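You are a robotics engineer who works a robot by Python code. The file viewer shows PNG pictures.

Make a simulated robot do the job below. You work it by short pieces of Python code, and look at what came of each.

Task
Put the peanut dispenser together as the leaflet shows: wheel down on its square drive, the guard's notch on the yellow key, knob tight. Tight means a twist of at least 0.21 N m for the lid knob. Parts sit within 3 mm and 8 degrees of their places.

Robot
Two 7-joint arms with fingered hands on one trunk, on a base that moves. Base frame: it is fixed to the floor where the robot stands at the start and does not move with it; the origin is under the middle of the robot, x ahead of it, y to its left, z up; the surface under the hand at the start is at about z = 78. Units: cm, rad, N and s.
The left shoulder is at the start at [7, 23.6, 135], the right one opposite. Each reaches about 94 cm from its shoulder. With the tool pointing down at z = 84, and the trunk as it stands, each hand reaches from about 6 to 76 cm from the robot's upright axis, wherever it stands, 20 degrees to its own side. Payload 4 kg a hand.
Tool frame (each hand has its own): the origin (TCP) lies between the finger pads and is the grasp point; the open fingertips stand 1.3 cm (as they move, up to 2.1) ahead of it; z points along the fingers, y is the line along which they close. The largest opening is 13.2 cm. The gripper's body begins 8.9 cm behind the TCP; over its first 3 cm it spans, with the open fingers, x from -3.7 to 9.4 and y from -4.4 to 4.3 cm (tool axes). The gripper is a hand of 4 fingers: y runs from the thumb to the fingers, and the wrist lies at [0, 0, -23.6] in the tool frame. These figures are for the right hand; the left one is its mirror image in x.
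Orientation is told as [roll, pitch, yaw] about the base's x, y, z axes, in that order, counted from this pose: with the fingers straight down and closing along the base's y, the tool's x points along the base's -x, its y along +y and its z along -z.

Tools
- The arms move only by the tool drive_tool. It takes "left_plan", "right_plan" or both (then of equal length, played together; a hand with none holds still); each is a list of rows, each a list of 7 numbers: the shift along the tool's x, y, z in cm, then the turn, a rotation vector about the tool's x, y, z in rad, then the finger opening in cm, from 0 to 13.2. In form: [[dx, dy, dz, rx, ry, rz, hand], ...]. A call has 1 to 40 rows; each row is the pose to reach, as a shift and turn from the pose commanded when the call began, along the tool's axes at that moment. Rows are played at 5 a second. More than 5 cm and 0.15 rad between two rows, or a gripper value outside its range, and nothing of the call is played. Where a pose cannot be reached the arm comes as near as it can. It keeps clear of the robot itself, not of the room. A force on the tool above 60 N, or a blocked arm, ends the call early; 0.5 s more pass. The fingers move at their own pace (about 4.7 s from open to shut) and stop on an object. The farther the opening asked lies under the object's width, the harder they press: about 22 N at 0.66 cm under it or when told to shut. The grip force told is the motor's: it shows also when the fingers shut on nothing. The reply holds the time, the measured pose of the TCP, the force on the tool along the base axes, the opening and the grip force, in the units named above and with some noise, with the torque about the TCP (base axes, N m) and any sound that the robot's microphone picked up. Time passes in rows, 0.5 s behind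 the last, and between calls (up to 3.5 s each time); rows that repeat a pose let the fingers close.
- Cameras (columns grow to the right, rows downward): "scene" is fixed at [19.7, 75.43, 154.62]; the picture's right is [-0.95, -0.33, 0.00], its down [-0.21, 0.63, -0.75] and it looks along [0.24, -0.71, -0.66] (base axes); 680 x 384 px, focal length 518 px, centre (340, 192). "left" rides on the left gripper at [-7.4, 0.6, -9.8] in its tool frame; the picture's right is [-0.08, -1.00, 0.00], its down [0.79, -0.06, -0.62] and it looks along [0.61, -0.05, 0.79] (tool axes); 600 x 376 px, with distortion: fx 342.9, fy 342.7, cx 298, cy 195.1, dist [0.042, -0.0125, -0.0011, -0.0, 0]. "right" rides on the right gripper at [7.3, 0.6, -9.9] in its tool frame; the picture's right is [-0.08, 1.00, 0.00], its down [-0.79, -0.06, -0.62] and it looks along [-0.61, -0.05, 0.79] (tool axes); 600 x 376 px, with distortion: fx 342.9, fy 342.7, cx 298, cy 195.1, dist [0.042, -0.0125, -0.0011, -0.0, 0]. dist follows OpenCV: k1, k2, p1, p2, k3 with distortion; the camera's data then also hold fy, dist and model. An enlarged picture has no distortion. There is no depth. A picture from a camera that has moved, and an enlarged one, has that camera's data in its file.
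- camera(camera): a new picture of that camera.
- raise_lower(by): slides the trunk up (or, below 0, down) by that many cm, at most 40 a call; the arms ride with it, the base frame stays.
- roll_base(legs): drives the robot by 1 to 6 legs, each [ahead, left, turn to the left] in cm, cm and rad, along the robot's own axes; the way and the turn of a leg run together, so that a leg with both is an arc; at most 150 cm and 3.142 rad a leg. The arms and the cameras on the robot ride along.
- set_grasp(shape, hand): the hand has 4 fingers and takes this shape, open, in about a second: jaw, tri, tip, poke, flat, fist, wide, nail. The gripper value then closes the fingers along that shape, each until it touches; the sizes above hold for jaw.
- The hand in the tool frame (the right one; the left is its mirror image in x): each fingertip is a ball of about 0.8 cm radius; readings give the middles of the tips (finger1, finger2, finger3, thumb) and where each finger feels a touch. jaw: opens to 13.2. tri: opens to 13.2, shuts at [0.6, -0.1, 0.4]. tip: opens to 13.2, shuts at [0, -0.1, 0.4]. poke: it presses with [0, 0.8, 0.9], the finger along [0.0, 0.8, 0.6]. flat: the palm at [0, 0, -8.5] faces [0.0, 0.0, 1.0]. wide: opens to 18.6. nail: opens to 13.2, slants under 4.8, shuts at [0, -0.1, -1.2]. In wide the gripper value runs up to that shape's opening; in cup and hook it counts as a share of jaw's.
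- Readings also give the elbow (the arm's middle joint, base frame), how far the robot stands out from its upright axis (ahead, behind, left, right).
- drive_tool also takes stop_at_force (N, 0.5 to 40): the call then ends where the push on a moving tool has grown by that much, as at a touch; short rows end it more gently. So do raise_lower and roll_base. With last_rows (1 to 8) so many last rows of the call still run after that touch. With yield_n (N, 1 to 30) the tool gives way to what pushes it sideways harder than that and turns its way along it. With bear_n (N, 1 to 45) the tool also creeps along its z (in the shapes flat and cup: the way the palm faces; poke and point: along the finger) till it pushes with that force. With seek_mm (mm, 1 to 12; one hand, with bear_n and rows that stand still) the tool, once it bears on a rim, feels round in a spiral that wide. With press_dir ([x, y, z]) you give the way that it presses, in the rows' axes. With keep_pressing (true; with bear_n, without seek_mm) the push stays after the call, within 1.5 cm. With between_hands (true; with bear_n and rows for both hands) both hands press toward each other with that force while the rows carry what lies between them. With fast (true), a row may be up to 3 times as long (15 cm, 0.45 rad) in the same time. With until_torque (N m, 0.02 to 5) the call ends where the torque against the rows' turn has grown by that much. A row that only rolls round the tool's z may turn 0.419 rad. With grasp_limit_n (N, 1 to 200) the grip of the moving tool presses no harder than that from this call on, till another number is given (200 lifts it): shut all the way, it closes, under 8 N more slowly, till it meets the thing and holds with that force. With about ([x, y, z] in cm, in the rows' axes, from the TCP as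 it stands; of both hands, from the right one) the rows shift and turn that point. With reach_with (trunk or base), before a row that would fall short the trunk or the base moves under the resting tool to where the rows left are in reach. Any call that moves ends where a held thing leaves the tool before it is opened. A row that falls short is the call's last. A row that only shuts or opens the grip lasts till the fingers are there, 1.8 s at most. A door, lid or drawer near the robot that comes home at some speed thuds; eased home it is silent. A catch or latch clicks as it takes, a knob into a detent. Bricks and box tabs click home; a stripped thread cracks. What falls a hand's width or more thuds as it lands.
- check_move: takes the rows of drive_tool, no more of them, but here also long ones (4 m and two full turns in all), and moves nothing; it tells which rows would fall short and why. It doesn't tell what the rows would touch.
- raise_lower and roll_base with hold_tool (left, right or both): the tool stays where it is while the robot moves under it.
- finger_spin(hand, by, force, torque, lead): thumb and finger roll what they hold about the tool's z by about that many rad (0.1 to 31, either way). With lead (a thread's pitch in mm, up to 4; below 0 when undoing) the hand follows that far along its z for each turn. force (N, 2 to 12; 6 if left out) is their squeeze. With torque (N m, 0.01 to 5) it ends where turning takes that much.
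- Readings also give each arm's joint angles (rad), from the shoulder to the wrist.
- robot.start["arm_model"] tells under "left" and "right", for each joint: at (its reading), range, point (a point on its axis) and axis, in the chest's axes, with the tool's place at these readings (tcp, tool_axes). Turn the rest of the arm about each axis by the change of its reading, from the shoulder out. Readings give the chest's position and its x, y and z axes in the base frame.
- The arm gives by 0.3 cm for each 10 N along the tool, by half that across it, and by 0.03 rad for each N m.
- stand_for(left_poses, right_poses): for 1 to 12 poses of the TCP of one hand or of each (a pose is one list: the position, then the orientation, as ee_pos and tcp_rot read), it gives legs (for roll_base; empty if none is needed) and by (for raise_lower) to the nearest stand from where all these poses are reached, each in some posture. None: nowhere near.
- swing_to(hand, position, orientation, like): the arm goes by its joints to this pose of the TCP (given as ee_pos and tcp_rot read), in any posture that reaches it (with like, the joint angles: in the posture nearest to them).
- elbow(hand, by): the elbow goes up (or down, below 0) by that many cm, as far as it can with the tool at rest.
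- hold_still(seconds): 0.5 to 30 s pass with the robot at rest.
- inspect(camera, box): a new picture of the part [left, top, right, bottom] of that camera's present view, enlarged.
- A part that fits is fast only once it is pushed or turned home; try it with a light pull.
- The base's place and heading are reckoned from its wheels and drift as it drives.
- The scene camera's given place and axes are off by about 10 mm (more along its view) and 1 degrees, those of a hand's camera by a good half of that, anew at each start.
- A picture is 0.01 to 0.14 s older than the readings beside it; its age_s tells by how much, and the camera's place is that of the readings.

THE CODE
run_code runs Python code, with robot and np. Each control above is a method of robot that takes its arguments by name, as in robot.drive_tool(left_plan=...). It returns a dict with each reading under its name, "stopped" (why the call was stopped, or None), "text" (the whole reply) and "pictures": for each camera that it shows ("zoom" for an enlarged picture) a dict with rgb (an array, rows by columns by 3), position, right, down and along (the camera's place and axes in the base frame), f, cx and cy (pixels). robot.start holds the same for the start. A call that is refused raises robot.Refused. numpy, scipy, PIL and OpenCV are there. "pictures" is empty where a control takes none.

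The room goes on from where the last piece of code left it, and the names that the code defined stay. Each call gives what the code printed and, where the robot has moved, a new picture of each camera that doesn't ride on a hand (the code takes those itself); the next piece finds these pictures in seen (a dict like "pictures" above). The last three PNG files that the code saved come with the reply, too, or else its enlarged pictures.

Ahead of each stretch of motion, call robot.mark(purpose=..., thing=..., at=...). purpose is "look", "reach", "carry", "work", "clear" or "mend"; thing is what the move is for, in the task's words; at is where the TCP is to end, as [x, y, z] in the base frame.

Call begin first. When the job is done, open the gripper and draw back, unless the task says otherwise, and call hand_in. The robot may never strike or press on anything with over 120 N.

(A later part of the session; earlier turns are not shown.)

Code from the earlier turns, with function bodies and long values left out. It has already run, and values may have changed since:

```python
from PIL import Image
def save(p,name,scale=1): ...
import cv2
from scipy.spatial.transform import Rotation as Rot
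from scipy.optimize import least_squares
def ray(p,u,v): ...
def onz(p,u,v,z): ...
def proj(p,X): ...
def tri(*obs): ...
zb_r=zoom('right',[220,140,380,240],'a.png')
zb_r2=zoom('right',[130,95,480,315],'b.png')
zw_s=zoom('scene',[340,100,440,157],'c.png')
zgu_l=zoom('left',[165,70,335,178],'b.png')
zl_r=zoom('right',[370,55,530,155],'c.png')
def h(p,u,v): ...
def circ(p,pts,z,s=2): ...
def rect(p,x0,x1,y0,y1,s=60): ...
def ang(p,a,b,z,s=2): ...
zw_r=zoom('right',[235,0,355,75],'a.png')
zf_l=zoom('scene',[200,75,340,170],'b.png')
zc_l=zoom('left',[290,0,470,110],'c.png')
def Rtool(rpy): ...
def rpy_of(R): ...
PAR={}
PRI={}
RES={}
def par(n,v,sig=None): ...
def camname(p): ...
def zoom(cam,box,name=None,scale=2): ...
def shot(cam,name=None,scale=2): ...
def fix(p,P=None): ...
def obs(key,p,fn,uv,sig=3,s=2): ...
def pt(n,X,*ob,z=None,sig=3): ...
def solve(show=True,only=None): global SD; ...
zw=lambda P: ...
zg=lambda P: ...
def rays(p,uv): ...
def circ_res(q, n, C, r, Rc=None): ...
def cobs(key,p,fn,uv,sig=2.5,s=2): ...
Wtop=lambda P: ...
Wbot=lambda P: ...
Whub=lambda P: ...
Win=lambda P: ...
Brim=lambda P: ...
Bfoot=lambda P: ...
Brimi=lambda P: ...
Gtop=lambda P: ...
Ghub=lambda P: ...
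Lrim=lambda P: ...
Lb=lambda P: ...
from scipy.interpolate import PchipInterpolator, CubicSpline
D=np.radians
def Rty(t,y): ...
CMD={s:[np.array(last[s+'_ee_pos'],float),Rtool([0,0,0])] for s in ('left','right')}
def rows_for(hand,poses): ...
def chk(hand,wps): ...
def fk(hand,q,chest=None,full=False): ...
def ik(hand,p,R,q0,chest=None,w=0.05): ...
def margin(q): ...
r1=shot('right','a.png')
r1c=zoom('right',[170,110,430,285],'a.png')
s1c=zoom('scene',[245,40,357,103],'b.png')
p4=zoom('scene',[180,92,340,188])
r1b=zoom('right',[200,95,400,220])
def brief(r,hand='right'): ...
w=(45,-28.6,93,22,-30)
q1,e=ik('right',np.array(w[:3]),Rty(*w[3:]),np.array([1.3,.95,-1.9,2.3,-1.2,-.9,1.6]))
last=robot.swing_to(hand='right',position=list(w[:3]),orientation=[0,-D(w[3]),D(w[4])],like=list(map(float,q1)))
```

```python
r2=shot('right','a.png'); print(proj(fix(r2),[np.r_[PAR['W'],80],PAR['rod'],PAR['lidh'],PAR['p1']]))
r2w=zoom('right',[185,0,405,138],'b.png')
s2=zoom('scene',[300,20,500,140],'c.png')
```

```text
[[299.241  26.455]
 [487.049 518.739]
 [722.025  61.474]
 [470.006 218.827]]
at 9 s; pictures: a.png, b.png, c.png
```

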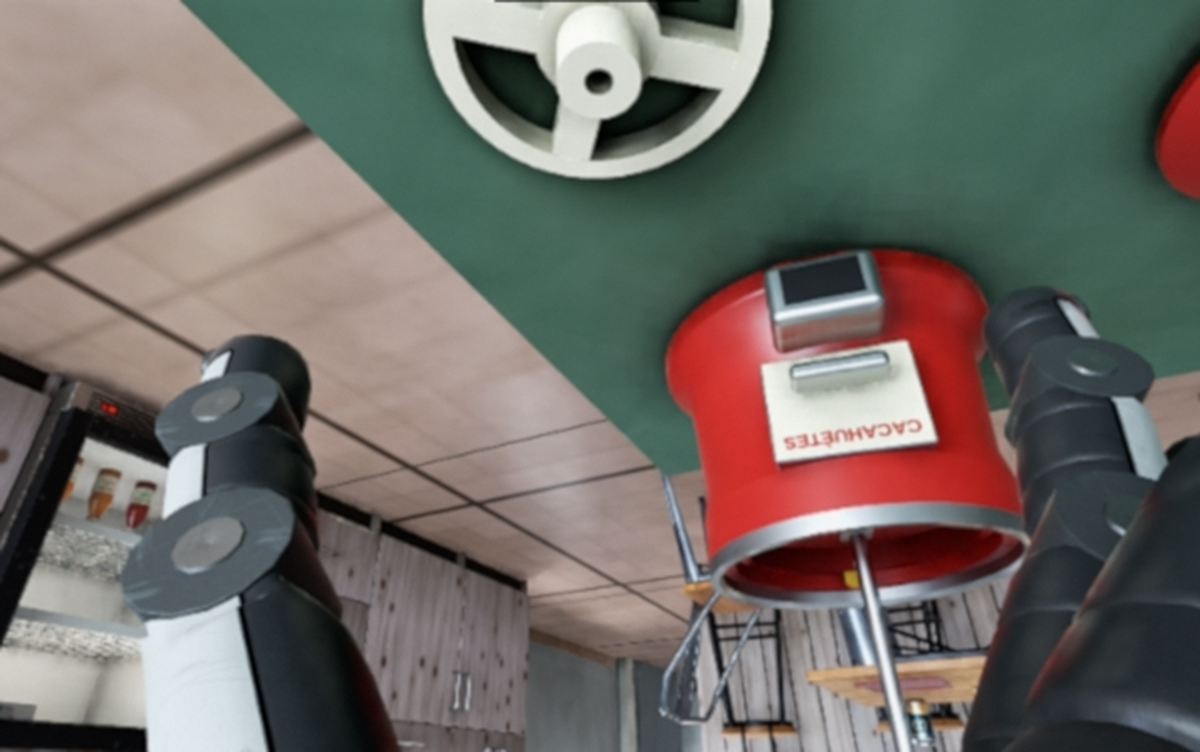

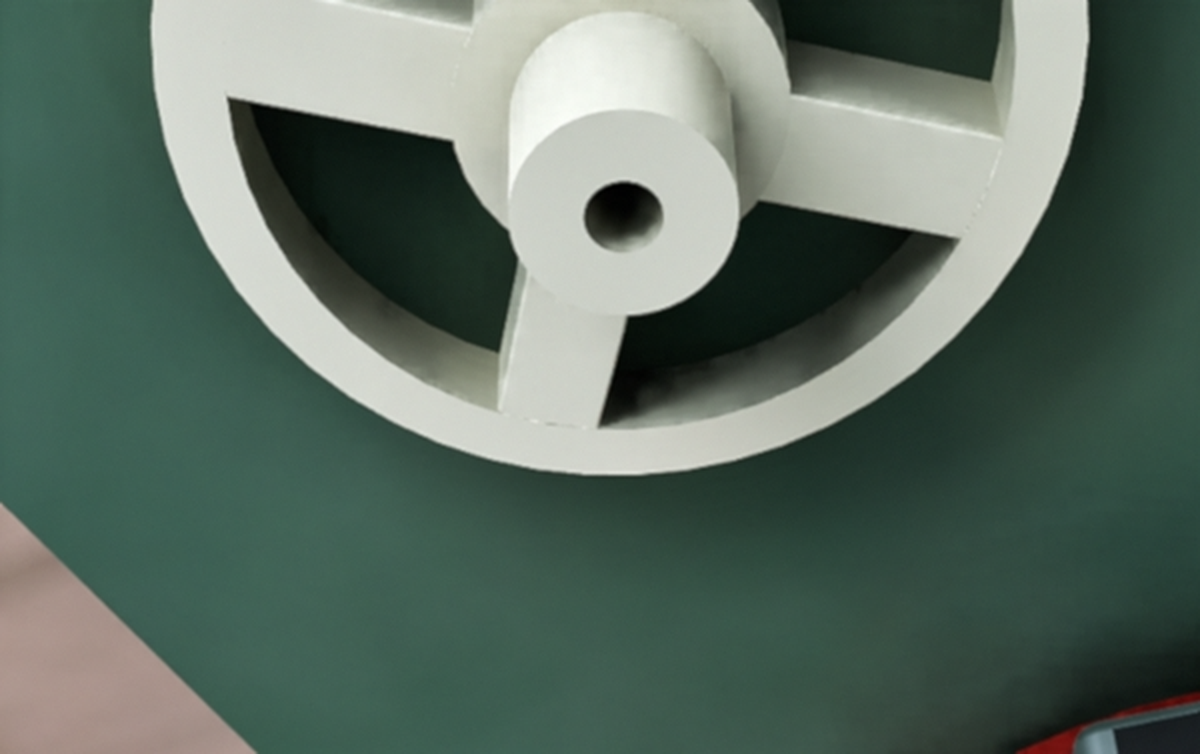

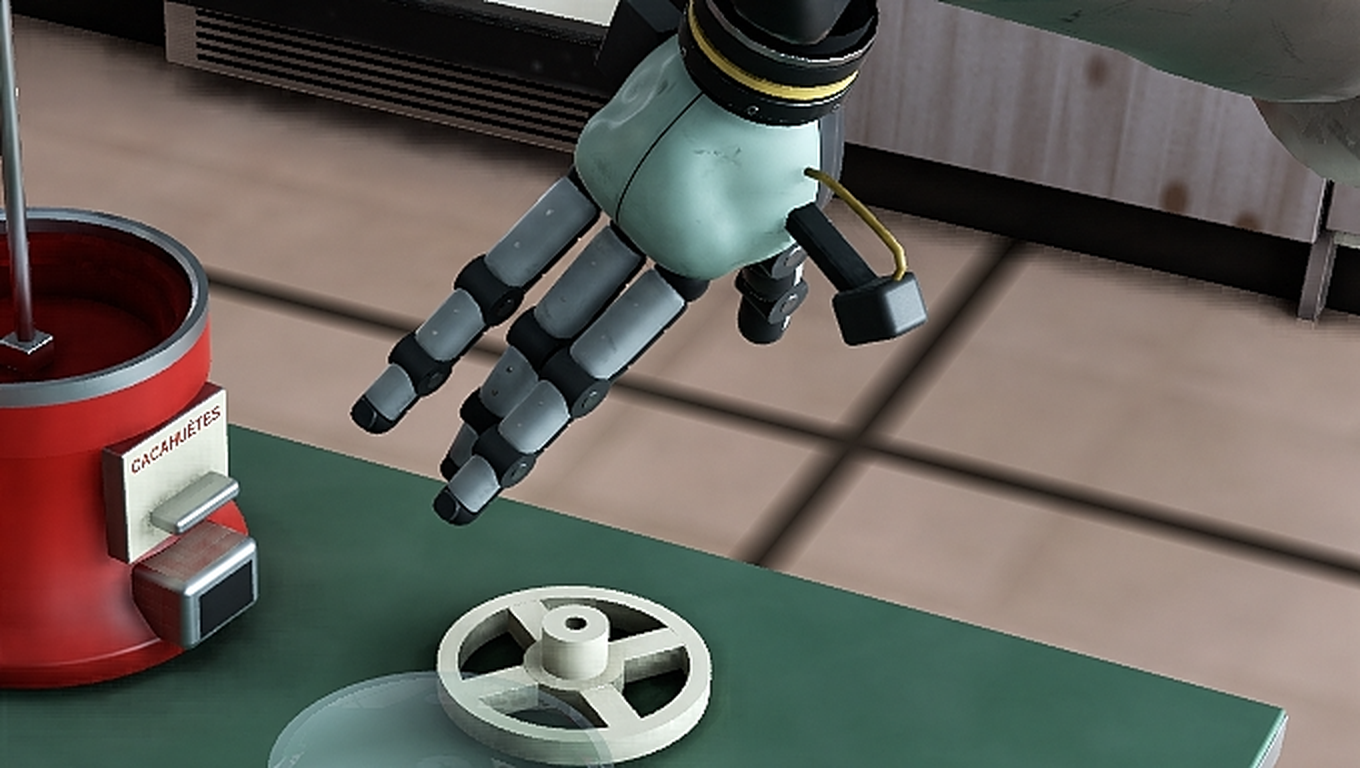

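```python
r2b=zoom('right',[290,140,560,310],'a.png')
r2t=zoom('right',[70,145,190,220],'b.png'); r2f=zoom('right',[460,125,580,200],'c.png')
st2=last
```

```text
at 9 s; pictures: a.png, b.png, c.png
```

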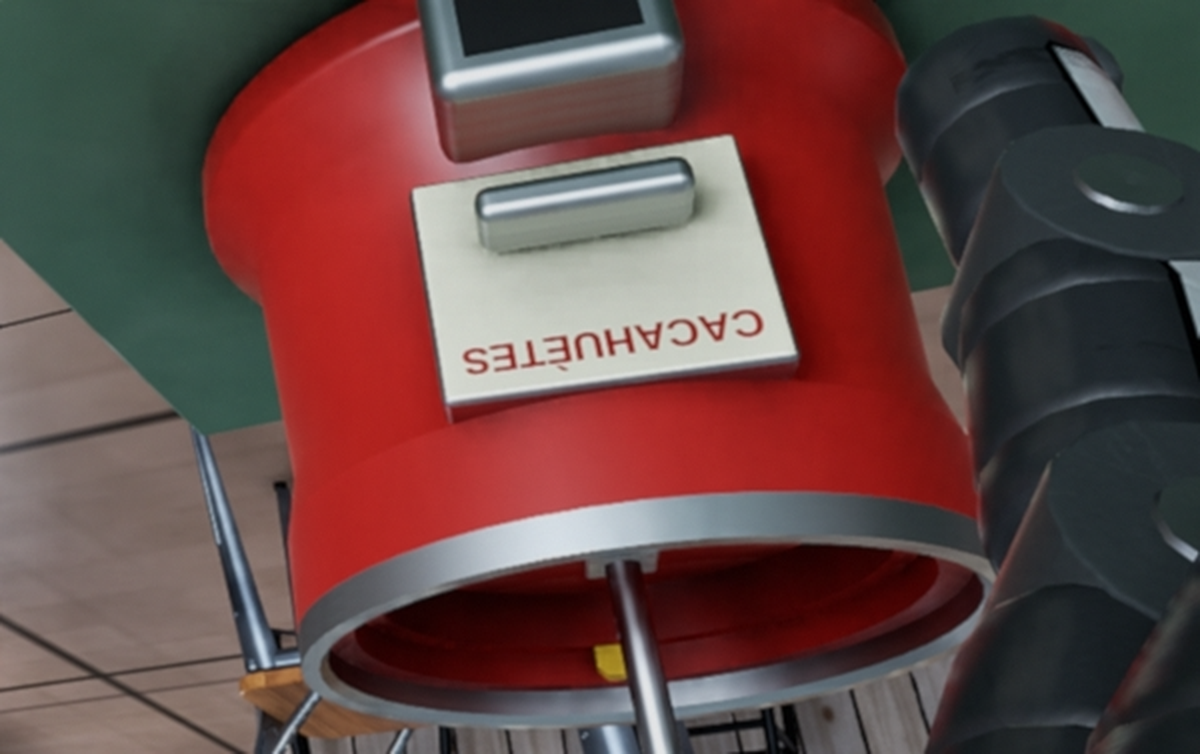

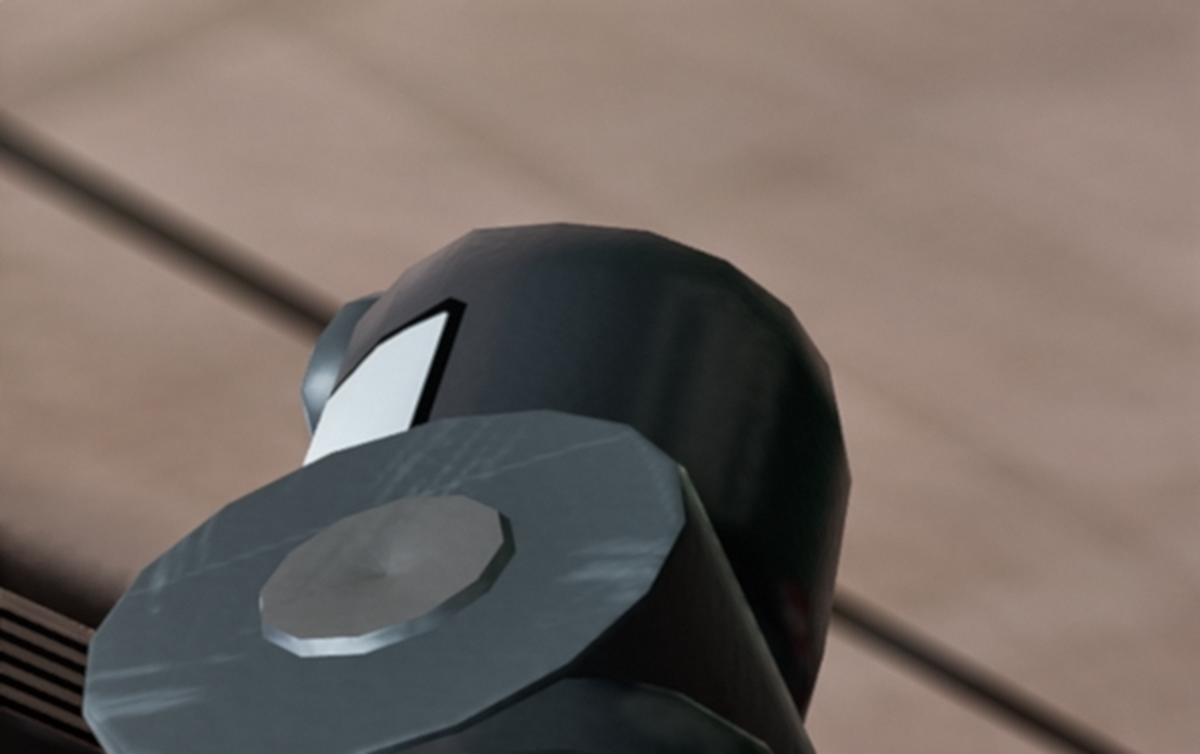

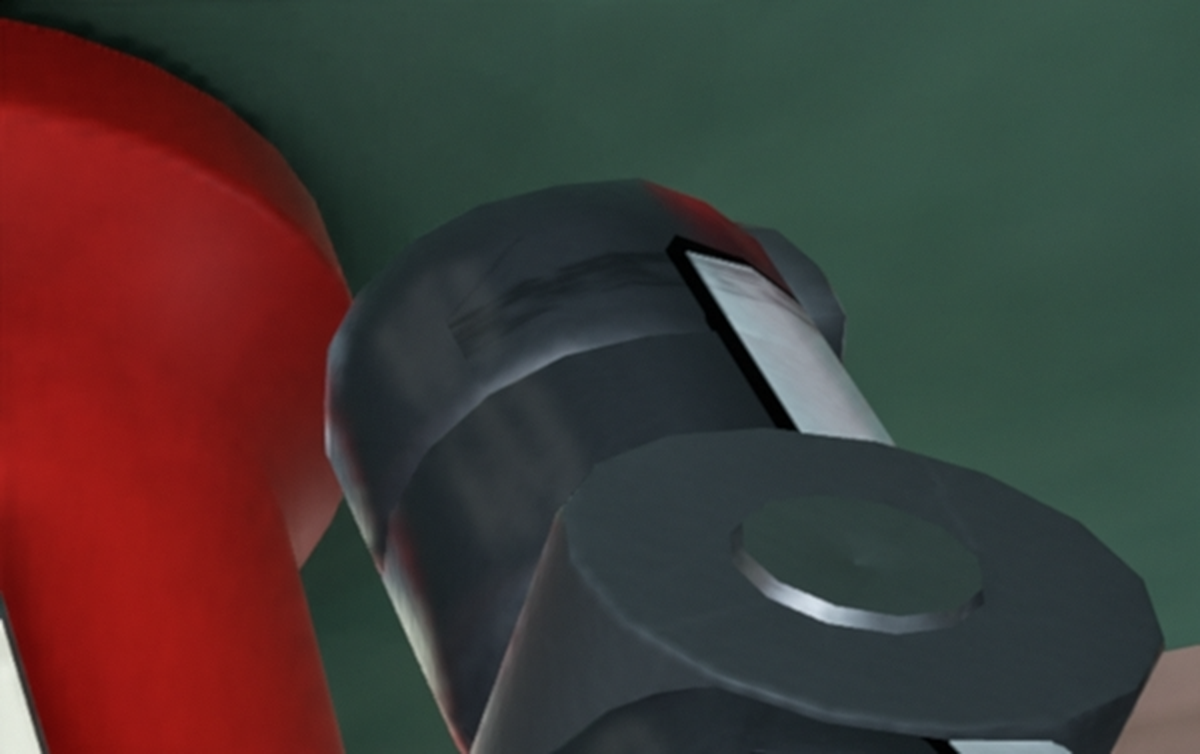

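```python
def view(n,*ps,sp=0.03,sr=0.001):
    if n not in PAR: par(n,np.zeros(6),[sp]*3+[sr]*3)
    for p in ps: p['view']=n
view('v0r',zb_r,zb_r2,zl_r,zw_r,sp=.2,sr=.004); view('v0l',zgu_l,zc_l,sp=.2,sr=.004)
view('v1',r1,r1b,r1c,sp=.05,sr=.0012); view('v2',r2,r2w,r2b,r2t,r2f)
pt('rod',None,(r1c,574,706))
cobs('rim',r1b,Brim,[(238,430),(929,440),(585,152),(620,723)])
cobs('rim',s1c,Brim,[(670,152),(987,310),(640,497),(284,345)])
par('sq',[0.75,D(-17)])
def sqc(P):
    a=P['sq'][1]+np.pi/4+np.arange(4)*np.pi/2; return np.c_[P['B']+P['sq'][0]*2**.5*np.c_[np.cos(a),np.sin(a)],np.full(4,P['sqz'][0])]
obs('sq1',r1b,sqc,[(612,450),(627,391),(560,377),(544,437)]); obs('sq0',zb_r,sqc,[(636,440),(654,374),(574,361),(558,427)])
obs('sqs',s1c,lambda P:sqc(P)[:3],[(590,408),(645,428),(693,401)])
pt('p1',None,(r1b,816,113),(s1c,826,620),(r2b,798,357)); pt('p2',None,(r1b,514,47),(s1c,1019,496),(r2b,447,404))
pt('p3',[63,-25,84],(zf_l,1035,266),(r2b,732,135))
cobs('rim',r2b,Brim,[(302,665),(550,727),(740,538)])
pt('w1',None,(r2w,960,238),z=zw); pt('w2',None,(r2w,1002,139),z=zw); pt('w3',None,(r2w,598,429),z=zw); pt('w4',None,(r2w,500,411),z=zw)
cobs('Wtop',r2w,Wtop,[(151,35),(620,476),(1088,20),(300,357),(915,372)])
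cobs('Whub',r2w,Whub,[(509,212),(625,109),(740,212),(622,316)])
par('whole',.44); Whole=lambda P:(P['W'],P['T']+P['whub'][0],P['whole'])
cobs('Whole',r2w,Whole,[(584,216),(624,181),(664,216),(624,252)]); cobs('Whole',zw_s,Whole,[(571,235),(595,221),(619,235),(595,248)])
cobs('Whb',r2w,lambda P:(P['W'],P['T']+P['wh'],P['whub'][1]),[(622,12)])
pt('w5',[44,-33],(r2w,227,96),(zw_s,788,241),z=zw)
obs('w2b',r2w,lambda P:np.r_[P['w2'],P['T']],(991,81))
pt('tc',[82,-46],(r1b,83,560),(r2b,204,435),(zb_r2,309,389),z=lambda P:P['T'],sig=4)
par('tr',[.8,.8],[.08,.08])
def tipobs(key,p,st,i,uv,k,sig=0.05):
    X=np.array(st['right_ee_pos'])+Rtool(st['right_tcp_rot'])@np.array(st['right_fingertips'][i]); n=rays(p,np.array(uv)/2)
    p={a:b for a,b in p.items() if a!='view'}
    def g(P):
        q=fix(p,P); d=n@np.array([q['right'],q['down'],q['along']]); d/=np.linalg.norm(d,axis=1)[:,None]
        return (np.linalg.norm(np.cross(X-q['position'],d),axis=1)-P['tr'][k])/sig
    RES[key]=g
show=['scene','right','T','wh','W','wR','whub','whole','B','rim','rod','sqz','sq','G','L','lidh','tr']
solve(show)
tipobs('th',r2t,st2,3,[(400,280),(560,223),(730,262),(828,365),(850,480)],0)
tipobs('fi',r2f,st2,1,[(327,440),(335,335),(420,237),(600,180),(740,228)],1)
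print(RES['th'](PAR)*.05,RES['fi'](PAR)*.05)
Rr=Rtool(st2['right_tcp_rot']); Xt=np.array(st2['right_ee_pos'])+np.array(st2['right_fingertips'])@Rr.T
print(proj(fix(s2),Xt)*2, Rr.T@(r2['position']-st2['right_ee_pos']))
obs('rtips',s2,lambda P:Xt[[0,2,3]],[(455,502),(372,411),(761,321)],4)
solve(show)
```

```text
scene [ 0.128  0.586  1.732 -0.009 -0.019  0.003] +- [0.396 0.26  0.559 0.003 0.004 0.004]
right [-0.644 -0.051 -0.197 -0.    -0.017 -0.003] +- [0.26  0.194 0.224 0.003 0.004 0.004]
T [78.049] +- [0.24]
wh [1.093] +- [0.046]
W [ 47.058 -30.499] +- [0.175 0.267]
wR [5.338] +- [0.029]
whub [2.865 1.287] +- [0.05  0.013]
whole [0.445] +- [0.013]
B [ 69.889 -31.194] +- [0.157 0.317]
rim [90.822  7.184] +- [0.226 0.033]
rod [ 69.891 -31.199 106.808] +- [0.16  0.315 0.231]
sqz [88.847] +- [0.231]
sq [ 0.759 -0.299] +- [0.015 0.021]
G [40.513 20.266] +- [0.2  0.24]
L [ 63.14  -10.137] +- [0.136 0.276]
lidh [ 63.141 -10.138  82.002] +- [0.136 0.276 0.243]
tr [0.8 0.8] +- [0.08 0.08]
cost 15.537297959772184 284 big: []
[0.07  0.282 0.453 0.517 0.495] [ 0.158  0.219  0.204  0.129 -0.011]
[[467.155 500.012]
 [472.029 456.331]
 [384.357 406.403]
 [771.663 313.445]] [ 7.36   0.719 -9.863]
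scene [ 0.306  0.765  0.629 -0.007 -0.019  0.004] +- [0.334 0.253 0.381 0.002 0.003 0.003]
right [-0.79   0.132 -0.74   0.002 -0.016 -0.002] +- [0.077 0.06  0.059 0.002 0.004 0.003]
T [78.256] +- [0.106]
wh [1.107] +- [0.046]
W [ 46.727 -30.459] +- [0.062 0.074]
wR [5.378] +- [0.022]
whub [2.894 1.298] +- [0.049 0.012]
whole [0.449] +- [0.013]
B [ 69.713 -31.19 ] +- [0.106 0.094]
rim [91.126  7.223] +- [0.086 0.027]
rod [ 69.714 -31.203 107.224] +- [0.108 0.093 0.093]
sqz [89.136] +- [0.095]
sq [ 0.763 -0.299] +- [0.015 0.021]
G [40.172 20.68 ] +- [0.155 0.137]
L [62.938 -9.958] +- [0.108 0.104]
lidh [62.939 -9.959 82.252] +- [0.108 0.106 0.116]
tr [0.948 0.823] +- [0.041 0.039]
cost 22.775372879992 300 big: []
at 9 s; pictures: none, as the robot has not moved
```

```python
CMD['right']=[np.array([45,-28.6,93.]),Rty(22,-30)]; GRIP=13.2
def ty_of(R):
    e=rpy_of(R); return -np.degrees(e[1]),np.degrees(e[2]),np.degrees(e[0])
def path(wps,grip=None,v=3.0,w=0.11,nmin=3,ease=True):
    """wps: (x,y,z,tilt,yaw[,roll]); smooth curve from the commanded pose"""
    p0,Rc=CMD['right']; K=np.array([np.r_[p0,ty_of(Rc)]]+[np.r_[k,0][:6] for k in wps],float)
    dl=np.maximum(np.linalg.norm(np.diff(K[:,:3],axis=0),axis=1)/v,D(np.linalg.norm(np.diff(K[:,3:],axis=0),axis=1))/w)+1e-6
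    s=np.r_[0,np.cumsum(dl)]; f=PchipInterpolator(s,K) if len(K)>2 else (lambda t:K[0]+np.outer(t/s[-1],K[1]-K[0]))
    n=max(nmin,int(np.ceil(s[-1]))+(2 if ease else 0))
    sp=np.ones(n)
    if ease and n>=4: sp[[0,-1]]=.35; sp[[1,-2]]=.75
    t=np.cumsum(sp)/sp.sum()*s[-1]
    g=GRIP if grip is None else grip
    return [(k[:3],Rtool([D(k[5]),-D(k[3]),D(k[4])]),g) for k in f(np.minimum(t,s[-1]))]
LOG=[]
def play(poses,check=True,**kw):
    global last,GRIP
    rows=rows_for('right',poses)
    if check:
        t=robot.check_move(right_plan=rows)['text']
        if 'every row' not in t: raise RuntimeError(t)
    last=robot.drive_tool(right_plan=rows,**kw); GRIP=poses[-1][2]
    if last['stopped'] or 'bear_n' in kw or 'yield_n' in kw: CMD['right']=[np.array(last['right_ee_pos']),Rtool(last['right_tcp_rot'])]
    else: CMD['right']=[np.array(poses[-1][0]),poses[-1][1]]
    brief(last); print('  cmd',CMD['right'][0],'pics',list(last['pictures'])); LOG.append(last); return last
def tcp_for(c,t,y,off=(0,-0.1,0.5)): return tuple(np.array(c)-Rty(t,y)@np.array(off))+(t,y)
gw=tcp_for((46.73,-30.46,80.45),32,-36); print(gw)
robot.mark(purpose='reach',thing='wheel',at=list(gw[:3]))
play(path([(gw[0]-0.6,gw[1]+0.45,gw[2]+3.2,32,-36)],grip=5.0,v=1.0))
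```

```text
(np.float64(46.574421680023576), np.float64(-30.223358936351527), np.float64(80.87402404807821), 32, -36)
t 11.3 stop None pos [45.95, -29.74, 84.16] rot [  0.06 -31.97 -36.15] F [-0.7, -0.7, -0.8] Tq [-0.02, -0.01, -0.02] open 5.04 grip 0.0
  tips [[2.38, 10.27, -1.22], [-0.01, 3.28, 0.46], [-2.23, 10.23, -1.23], [0.04, -3.5, 0.41]] q [1.384, 0.665, -2.274, 2.103, -1.257, -1.014, 2.204]
  extra {"right joints allow a turn about the tool's z of": [0.873, -5.236]}
  cmd [ 45.974 -29.773  84.074] pics []
at 11 s; pictures: scene
```

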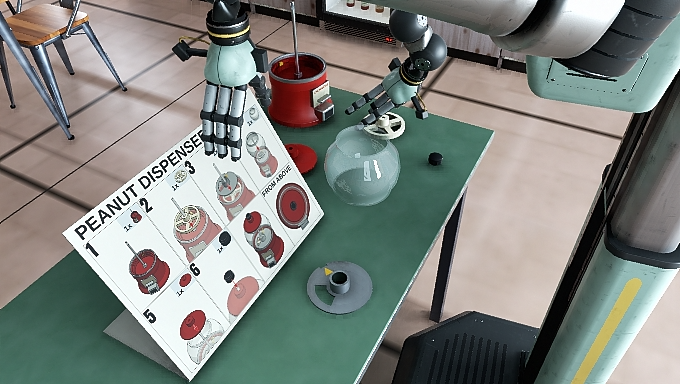

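```python
st3=last
r3=shot('right','a.png'); r3w=zoom('right',[110,0,490,238],'b.png'); s3=zoom('scene',[320,60,470,150],'c.png')
def camoff(p,st): return Rtool(st['right_tcp_rot']).T@(p['position']-st['right_ee_pos'])
print(camoff(r3,st3), CMD['right'][1].T@(r3['position']-CMD['right'][0]), Rty(22,-30).T@(r2['position']-[45,-28.6,93]))
print(robot.camera(camera='right').keys())
print(np.array([r3['right'],r3['down'],r3['along']])@Rtool(st3['right_tcp_rot']),np.array([r2['right'],r2['down'],r2['along']])@Rtool(st2['right_tcp_rot']))
```

```text
[ 7.208  0.778 -9.673] [ 7.189  0.811 -9.77 ] [ 7.207  0.733 -9.955]
dict_keys(['stopped', 'text', 'taken', 'pictures'])
[[-0.078  0.997  0.003]
 [-0.786 -0.06  -0.616]
 [-0.614 -0.05   0.788]] [[-0.076  0.997 -0.001]
 [-0.785 -0.06  -0.617]
 [-0.615 -0.046  0.787]]
at 11 s; pictures: a.png, b.png, c.png
```

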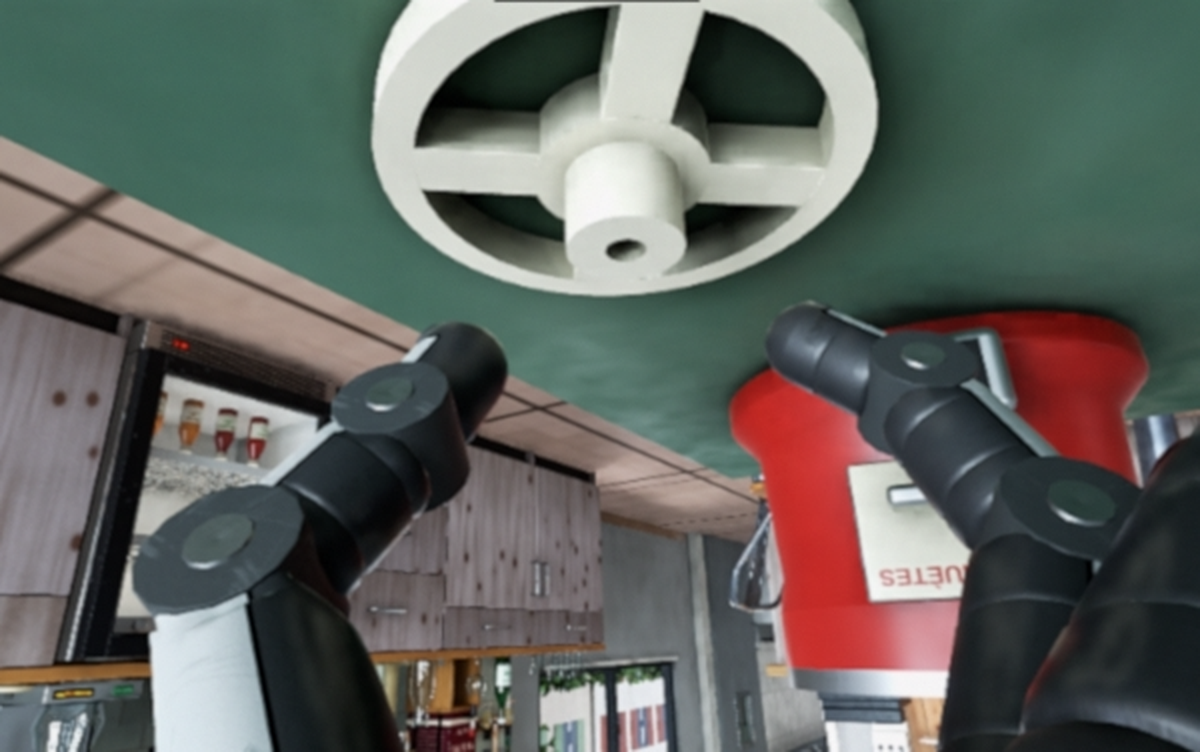

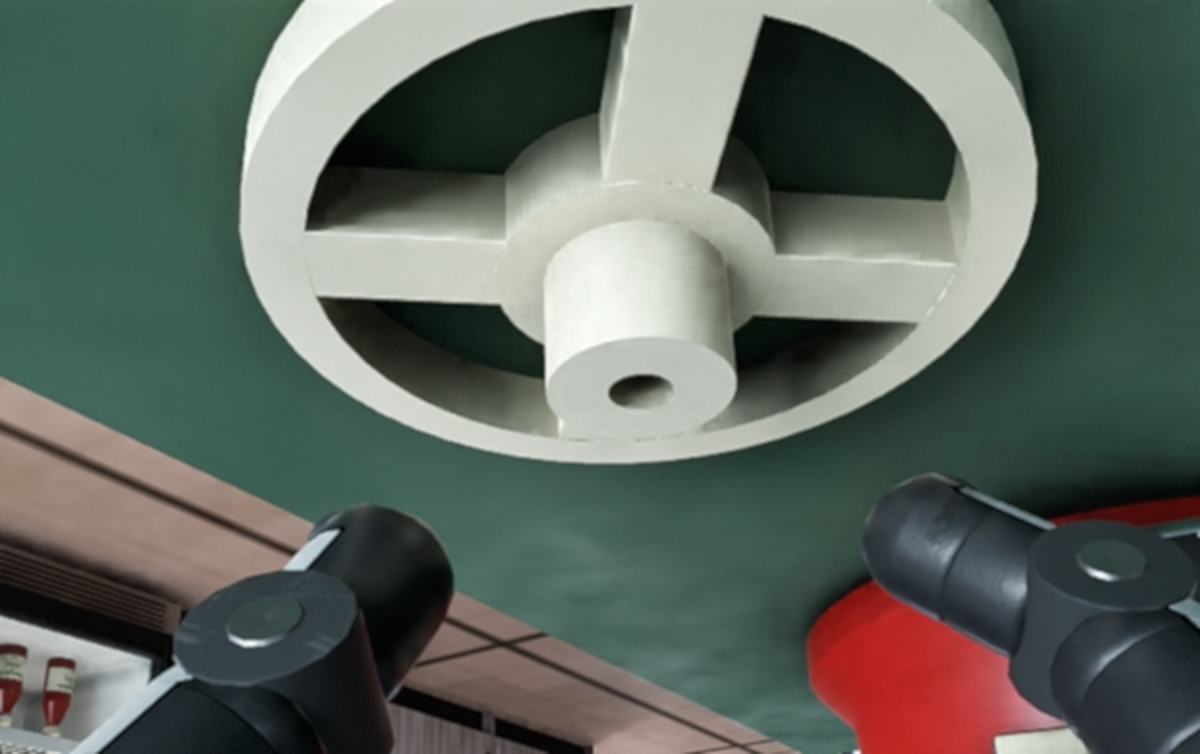

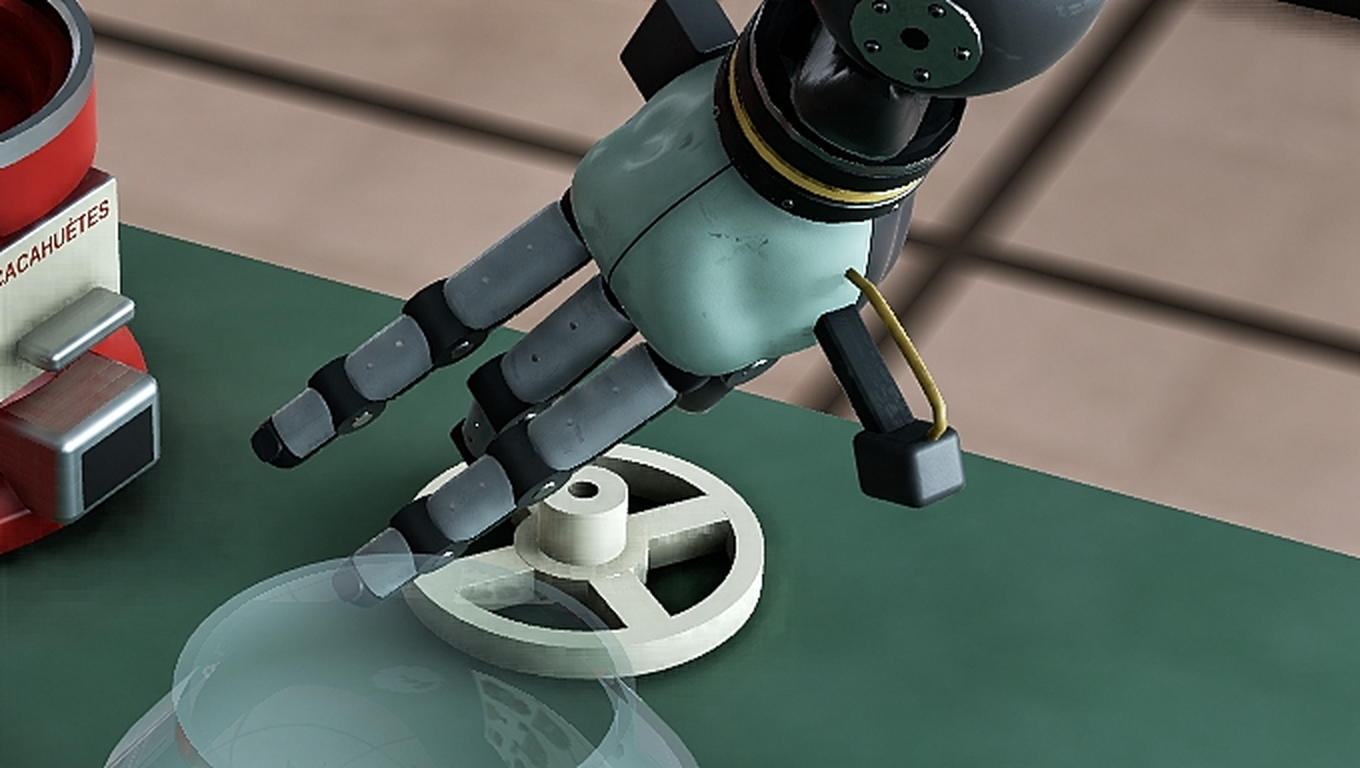

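```python
def orth(M): U,_,Vt=np.linalg.svd(M); return U@Vt
def camM(p): return orth(np.array([p['right'],p['down'],p['along']],float).T)
MOFF=np.array([7.25,0.66,-9.76])
st1={'right_ee_pos':[53.06,-28.34,116.8],'right_tcp_rot':[0,.001,-.001]}
MROT=orth(sum(Rtool(s['right_tcp_rot']).T@camM(p) for s,p in [(robot.start,zb_r),(st1,r1),(st2,r2),(st3,r3)]))
TOOL={}
def fuse(n,st,ps,cmd=None,sp=.05,sr=.0015):
    p=ps[0]
    if 'raw' not in p: p['raw']=(np.array(p['position']),camM(p))
    Rc=p['raw'][1]@MROT.T; R=orth(Rc+Rtool(st['right_tcp_rot']))
    est=[p['raw'][0]-R@MOFF,np.array(st['right_ee_pos'])]; wt=[1,1]
    if cmd is not None: est.append(np.array(cmd)); wt.append(.7)
    X=np.average(est,axis=0,weights=wt); TOOL[n]=(X,R)
    for p in ps:
        p['position']=X+R@MOFF; p['_M']=R@MROT; p['right'],p['down'],p['along']=p['_M'].T
    view(n,*ps,sp=sp,sr=sr); return X,np.array(ty_of(R))
for n in ('v1','v2'): PAR.pop(n); PRI.pop(n)
fuse('v0r',robot.start,[zb_r,zb_r2,zl_r,zw_r]); fuse('v1',st1,[r1,r1b,r1c],sp=.07,sr=.002); fuse('v2',st2,[r2,r2w,r2b,r2t,r2f],[45,-28.6,93]); print(fuse('v3',st3,[r3,r3w],CMD['right'][0]))
def tipobs(key,p,tip,uv,k,sig=0.05):
    X0,R=TOOL[p['view']]; X=X0+R@np.array(tip); n=rays(p,np.array(uv)/2)
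    p={a:b for a,b in p.items() if a!='view'}
    def g(P):
        q=fix(p,P); d=n@np.array([q['right'],q['down'],q['along']]); d/=np.linalg.norm(d,axis=1)[:,None]
        return (np.linalg.norm(np.cross(X-q['position'],d),axis=1)-P['tr'][k])/sig
    RES[key]=g
tipobs('th',r2t,[0,-7.6,.44],[(400,280),(560,223),(730,262),(828,365),(850,480)],0)
tipobs('fi',r2f,[0,7.4,.5],[(327,440),(335,335),(420,237),(600,180),(740,228)],1)
tipobs('th3',r3w,[0,-3.5,.41],[(330,514),(375,505),(425,525),(453,580)],0,.04)
tipobs('fi3',r3w,[0,3.3,.48],[(864,538),(880,500),(930,474),(875,578)],1,.04)
pt('w1',None,(r3w,918,323),z=zw); pt('w2',None,(r3w,955,264),z=zw); pt('w5',None,(r3w,316,297),z=zw)
pt('w6',[43,-33],(r3w,305,231),(zw_s,823,279),z=zw); pt('w7',[43,-28],(r3w,633,5),(zw_s,733,435),z=zw); pt('w8',[44,-27],(r3w,764,15),(zw_s,664,452),z=zw)
cobs('Wtop',r3w,Wtop,[(240,225),(605,464),(1038,175),(330,385),(900,385)],4)
cobs('Whub',r3w,Whub,[(546,392),(645,337),(738,385)]); cobs('Whole',r3w,Whole,[(608,392),(641,375),(674,391),(641,409)])
cobs('Whb',r3w,lambda P:(P['W'],P['T']+P['wh'],P['whub'][1]),[(640,220)])
obs('w2b3',r3w,lambda P:np.r_[P['w2'],P['T']],(946,201))
solve(show)
print([round(float(np.degrees(np.arctan2(*((PAR[a]+PAR[b])/2-PAR['W'])[::-1]))),1) for a,b in (('w1','w2'),('w3','w4'),('w5','w6'),('w7','w8'))],np.degrees(np.arctan2(*(PAR['p1']-PAR['p2'])[1::-1])))
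# side box in tool frame
def intool(p,X,R,mirror=False):
    q=dict(fix(p)); S=np.diag([-1,1,1]) if mirror else np.eye(3)
    q['position']=S@R.T@(q['position']-X)
    for k in('right','down','along'): q[k]=S@R.T@q[k]
    return q
ql=intool(s1c,np.array([57.93,15.19,106.33]),Rtool([0,0.002,0]),True); q3=intool(s3,*TOOL['v3'])
for uv in [(225,170),(265,120),(247,403),(290,355)]:
    for uv2 in [(621,58),(650,100)]: print(uv,uv2,tri(h(ql,*uv),h(q3,*uv2)))
```

```text
(array([ 46.003, -29.735,  84.118]), array([ 31.962, -36.171,   0.002]))
scene [ 0.62   0.634 -0.191 -0.01  -0.021  0.004] +- [0.33  0.247 0.374 0.002 0.003 0.003]
right [-0.639  0.139 -0.926  0.002 -0.018 -0.002] +- [0.063 0.045 0.053 0.002 0.004 0.003]
T [78.107] +- [0.09]
wh [1.107] +- [0.038]
W [ 46.697 -30.385] +- [0.06  0.064]
wR [5.41] +- [0.02]
whub [2.913 1.306] +- [0.042 0.011]
whole [0.451] +- [0.011]
B [ 69.821 -31.132] +- [0.105 0.089]
rim [91.045  7.273] +- [0.078 0.027]
rod [ 69.822 -31.139 107.26 ] +- [0.108 0.089 0.088]
sqz [89.046] +- [0.087]
sq [ 0.768 -0.301] +- [0.015 0.021]
G [40.037 20.925] +- [0.152 0.136]
L [62.997 -9.792] +- [0.106 0.101]
lidh [62.998 -9.794 82.154] +- [0.106 0.103 0.106]
tr [0.934 0.798] +- [0.027 0.026]
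cost 25.760497302287696 347 big: []
[42.8, -47.5, -138.1, 132.5] 72.45355888466477
(225, 170) (621, 58) (array([ -5.193,   1.624, -13.193]), [0.9, 0.9])
(225, 170) (650, 100) (array([ -4.377,   0.587, -12.319]), [1.19, 1.19])
(265, 120) (621, 58) (array([ -5.373,   1.4  , -13.424]), [1.27, 1.27])
(265, 120) (650, 100) (array([ -4.562,   0.367, -12.562]), [1.56, 1.56])
(247, 403) (621, 58) (array([ -5.505,   0.95 , -10.776]), [0.1, 0.1])
(247, 403) (650, 100) (array([-4.677, -0.144, -9.813]), [0.17, 0.17])
(290, 355) (621, 58) (array([ -5.701,   0.65 , -10.943]), [0.28, 0.28])
(290, 355) (650, 100) (array([-4.878, -0.443, -9.991]), [0.56, 0.56])
at 11 s; pictures: none, as the robot has not moved
```

```python
for z in (-12,-13): print(onz(ql,247/2,403/2,z),onz(ql,290/2,355/2,z))
gw=tcp_for((46.70,-30.385,78.11+2.2),35,-36,off=(0,-0.1,0.44)); print(gw)
robot.mark(purpose='reach',thing='wheel',at=list(gw[:3]))
ps=path([gw],grip=4.2,v=1.0)
ps+=[(ps[-1][0],ps[-1][1],1.5)]*3
play(ps,grasp_limit_n=14)
```

```text
[ -6.63    3.081 -12.   ] [ -6.614   1.904 -12.   ]
[ -7.535   4.684 -13.   ] [ -7.52   3.54 -13.  ]
(np.float64(46.5546039680136), np.float64(-30.155756801608675), np.float64(80.67042689948715), 35, -36)
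t 14.4 stop None pos [46.52, -30.16, 80.6] rot [ -0.06 -35.12 -35.98] F [-0.4, -1.1, 0.3] Tq [0.02, -0.02, 0.02] open 2.34 grip 6.3
  tips [[2.34, 8.81, -0.08], [-0.06, 1.79, 0.45], [-2.3, 8.79, -0.14], [0.01, -2.0, 0.26]] q [1.232, 0.688, -2.203, 1.984, -1.164, -1.14, 2.051]
  extra {'left_mean force': [-0.34, 0.36, 0.25], 'right_mean force': [-0.38, -0.28, 0.99], 'right_touch': [None, [0.08, 1.33, 0.66], None, [0.05, -1.38, 0.36]], "right joints allow a turn about the tool's z of": [4.712, -5.236]}
  cmd [ 46.555 -30.156  80.67 ] pics []
at 14 s; pictures: scene
```

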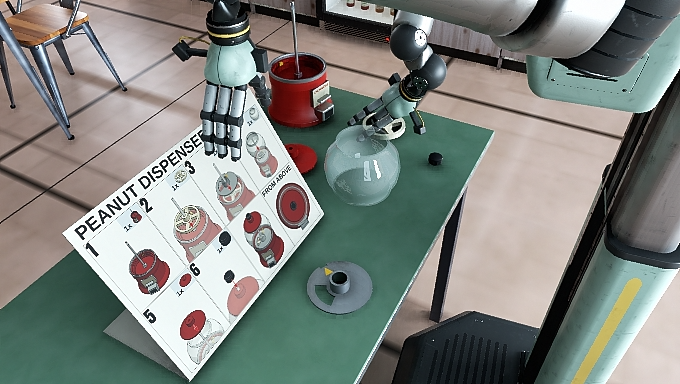

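```python
st4=last
r4=zoom('right',[110,20,510,270],'a.png'); s4=zoom('scene',[320,70,470,160],'c.png')
print(fuse('v4',st4,[r4],CMD['right'][0]))
```

```text
(array([ 46.499, -30.177,  80.572]), array([ 35.148, -35.984,  -0.071]))
at 14 s; pictures: a.png, c.png
```

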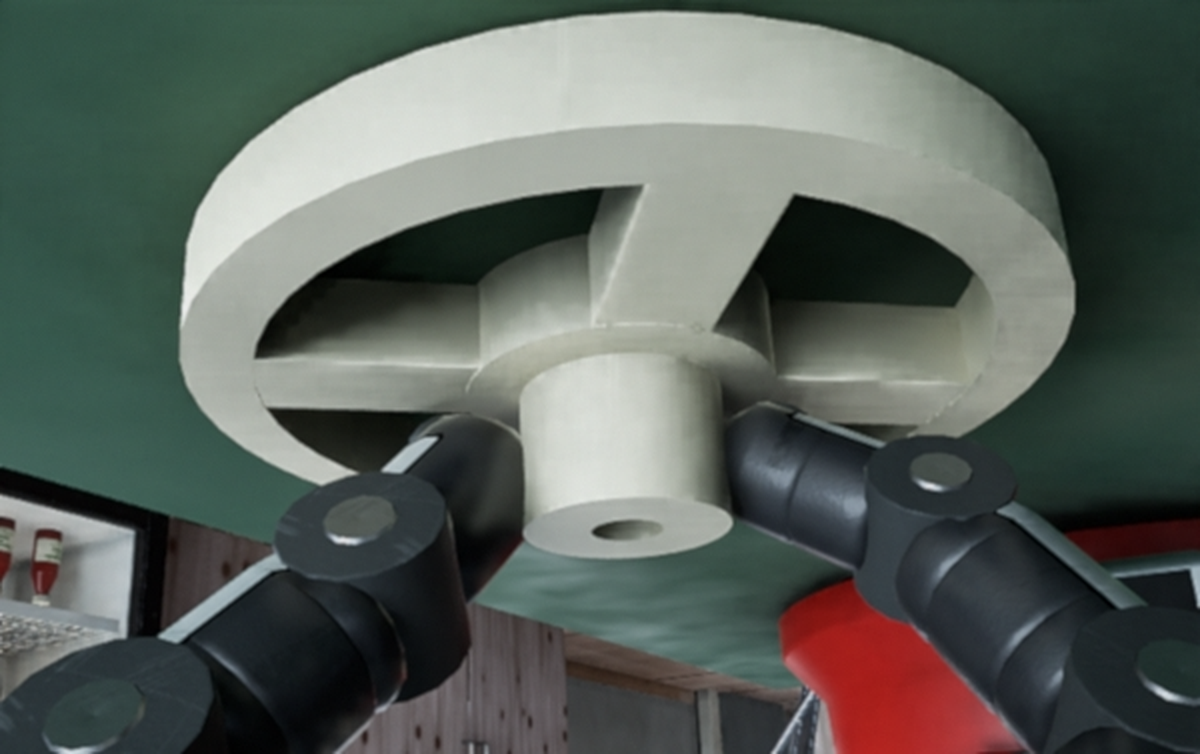

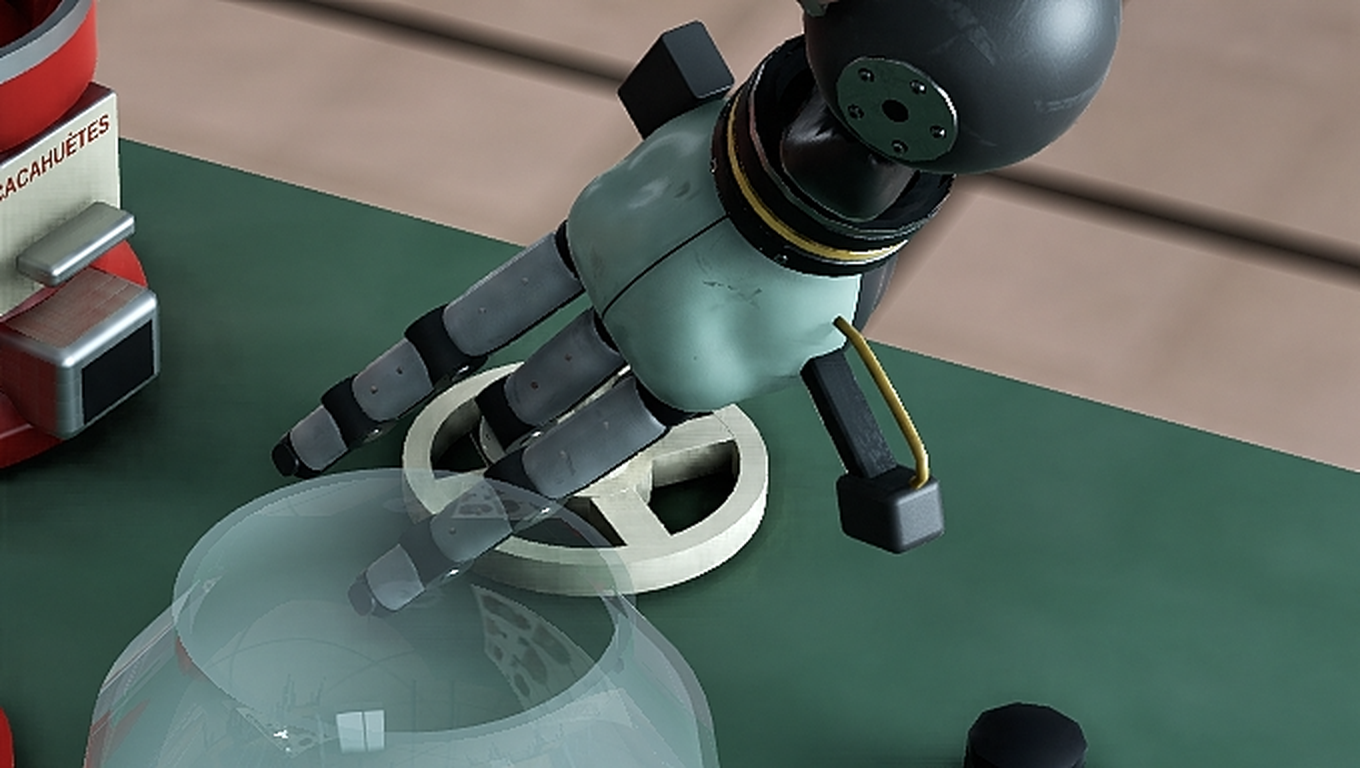

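```python
from scipy.ndimage import map_coordinates, gaussian_filter
def arc(r,z,a0=0,a1=360,n=60):
    a=D(np.linspace(a0,a1,n,endpoint=(a1-a0<360))); return np.c_[r*np.cos(a),r*np.sin(a),np.full(n,z),-np.sin(a),np.cos(a),np.zeros(n)]
def seg(a,b,n=8):
    a=np.array(a,float);b=np.array(b,float); t=np.linspace(0,1,n)[:,None]; return np.c_[a+(b-a)*t,np.tile((b-a)/np.linalg.norm(b-a),(n,1))]
def snap(q,E,k,thr=3):
    uv=proj(q,E[:,:3]); t=proj(q,E[:,:3]+.01*E[:,3:])-uv; t/=np.linalg.norm(t,axis=1)[:,None]; n=np.c_[-t[:,1],t[:,0]]
    im=q['rgb'].astype(float); H,W=im.shape[:2]; s=np.arange(-k-1,k+1.01,.25)
    prof=0
    for o in (-1.5,0,1.5):
        P=uv[:,None]+o*t[:,None]+s[None,:,None]*n[:,None]-.5
        prof=prof+np.stack([map_coordinates(im[...,c],[P[...,1],P[...,0]],order=1,mode='nearest') for c in range(3)],-1)/3
    g=np.linalg.norm(gaussian_filter(prof,(0,3,0),order=(0,1,0)),axis=-1)*4/3**.5
    g=g[:,4:-4]; s=s[4:-4]; i=(g*np.exp(-.5*(s/k)**2)).argmax(1); gm=g[np.arange(len(g)),i]
    for _ in range(3):
        lo=np.clip(i-1,0,len(s)-1); hi=np.clip(i+1,0,len(s)-1); ar=np.arange(len(g)); i=np.where(g[ar,lo]>g[ar,i],lo,np.where(g[ar,hi]>g[ar,i],hi,i))
    ok=(gm>thr)&(i>0)&(i<len(s)-1)&(uv[:,0]>3)&(uv[:,0]<W-3)&(uv[:,1]>3)&(uv[:,1]<H-3)
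    return uv+s[i][:,None]*n,n,ok
def place(E,x):
    R=Rot.from_euler('zxy',[x[5],x[3],x[4]],degrees=True).as_matrix(); return np.c_[E[:,:3]@R.T+x[:3],E[:,3:]@R.T]
def track(views,x0,free=range(6),ks=(8,5,3,2),out=None,fn=None):
    """views: list of (camera dict, edges); x: x,y,z,tilt about x,tilt about y,yaw (deg)"""
    x=np.array(x0,float); free=list(free); pl=fn or place
    for k in ks:
        S=[snap(q,pl(E,x),k) for q,E in views]
        def f(y):
            z=x.copy(); z[free]=y
            return np.concatenate([(((proj(q,pl(E,z)[:,:3])-m)*n).sum(1))[ok] for (q,E),(m,n,ok) in zip(views,S)])
        r=least_squares(f,x[free],loss='cauchy',f_scale=max(.5,k/4)); x[free]=r.x
    if out:
        for (q,E),(m,n,ok),o in zip(views,S,out): overlay(q,pl(E,x)[:,:3],o,ok)
    print('fit',x,'n',len(r.fun),'med',np.median(np.abs(r.fun)).round(2)); return x
def overlay(q,X,o,ok=None):
    im=cv2.resize(np.ascontiguousarray(q['rgb']),None,fx=2,fy=2,interpolation=cv2.INTER_CUBIC)
    for i,(u,v) in enumerate(proj(q,X)*2-.5):
        if abs(u)<5000 and abs(v)<5000: cv2.circle(im,(int(round(u)),int(round(v))),2,(255,0,255) if ok is None or ok[i] else (0,200,255),-1)
    Image.fromarray(im).save(o)
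def wheelE(q,x):
    a=np.degrees(np.arctan2(*(q['position'][:2]-x[:2])[::-1]))-x[5]; wh=PAR['wh'][0]; hh,hr=PAR['whub']; wR=PAR['wR'][0]; wi=PAR['wRi'][0]
    E=[arc(wR,wh,n=72),arc(wR,0,a-55,a+55,20),arc(hr,hh,n=30),arc(PAR['whole'][0],hh,n=14),arc(hr,wh,a-60,a+60,8)]+[arc(wi,wh,90*i+13,90*i+77,10) for i in range(4)]
    for i in range(4):
        c,s=np.cos(i*np.pi/2),np.sin(i*np.pi/2)
        for w in(-SW,SW): E.append(seg([2.3*c-w*s,2.3*s+w*c,wh],[4.2*c-w*s,4.2*s+w*c,wh]))
    return np.vstack(E)
SW=np.mean([np.linalg.norm(PAR[a]-PAR[b]) for a,b in (('w1','w2'),('w3','w4'),('w5','w6'),('w7','w8'))])/2; print(SW,PAR['wRi'])
x0=np.r_[PAR['W'],PAR['T'],0,0,-47.5]
for p in (r2w,r3w,zw_s):
    q=fix(p); track([(q,wheelE(q,x0))],x0)
q=fix(r4); xw4=track([(q,wheelE(q,x0))],x0,ks=(10,6,4,3,2),out=['a.png'])
q=fix(s4); track([(q,wheelE(q,x0))],xw4*[1,1,0,0,0,1]+[0,0,PAR['T'][0],0,0,0],free=[0,1,5],ks=(4,3,2),out=['b.png'])
qt=intool(r4,*TOOL['v4'])
for uv in [(358,519),(95,715),(940,470),(1180,670)]:
    o,d=ray(qt,uv[0]/2,uv[1]/2); P=o+d*(1.15-o[0])/d[0]; print(P,'h over pinch',(0.44-P[2])*np.cos(D(35))-P[0]*np.sin(D(35)))
```

```text
0.7013322540205 [4.572]
fit [ 46.68  -30.375  78.137  -0.006  -0.012 -47.757] n 156 med 0.23
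fit [ 46.726 -30.399  78.088  -0.055  -0.187 -47.26 ] n 196 med 0.21
fit [ 46.696 -30.388  78.1     0.053  -0.066 -47.785] n 239 med 0.21
fit [ 46.573 -30.256  78.1     0.001  -0.025 -48.963] n 203 med 0.25
fit [ 46.531 -30.304  78.107   0.      0.    -49.784] n 179 med 0.21
[ 1.15  -2.894 -1.712] h over pinch 1.1028389693831533
[ 1.15  -4.803 -4.379] h over pinch 3.288280531704131
[ 1.15   3.321 -1.472] h over pinch 0.9068920120372284
[ 1.15   4.465 -4.472] h over pinch 3.3638969277751603
at 14 s; pictures: a.png, b.png
```

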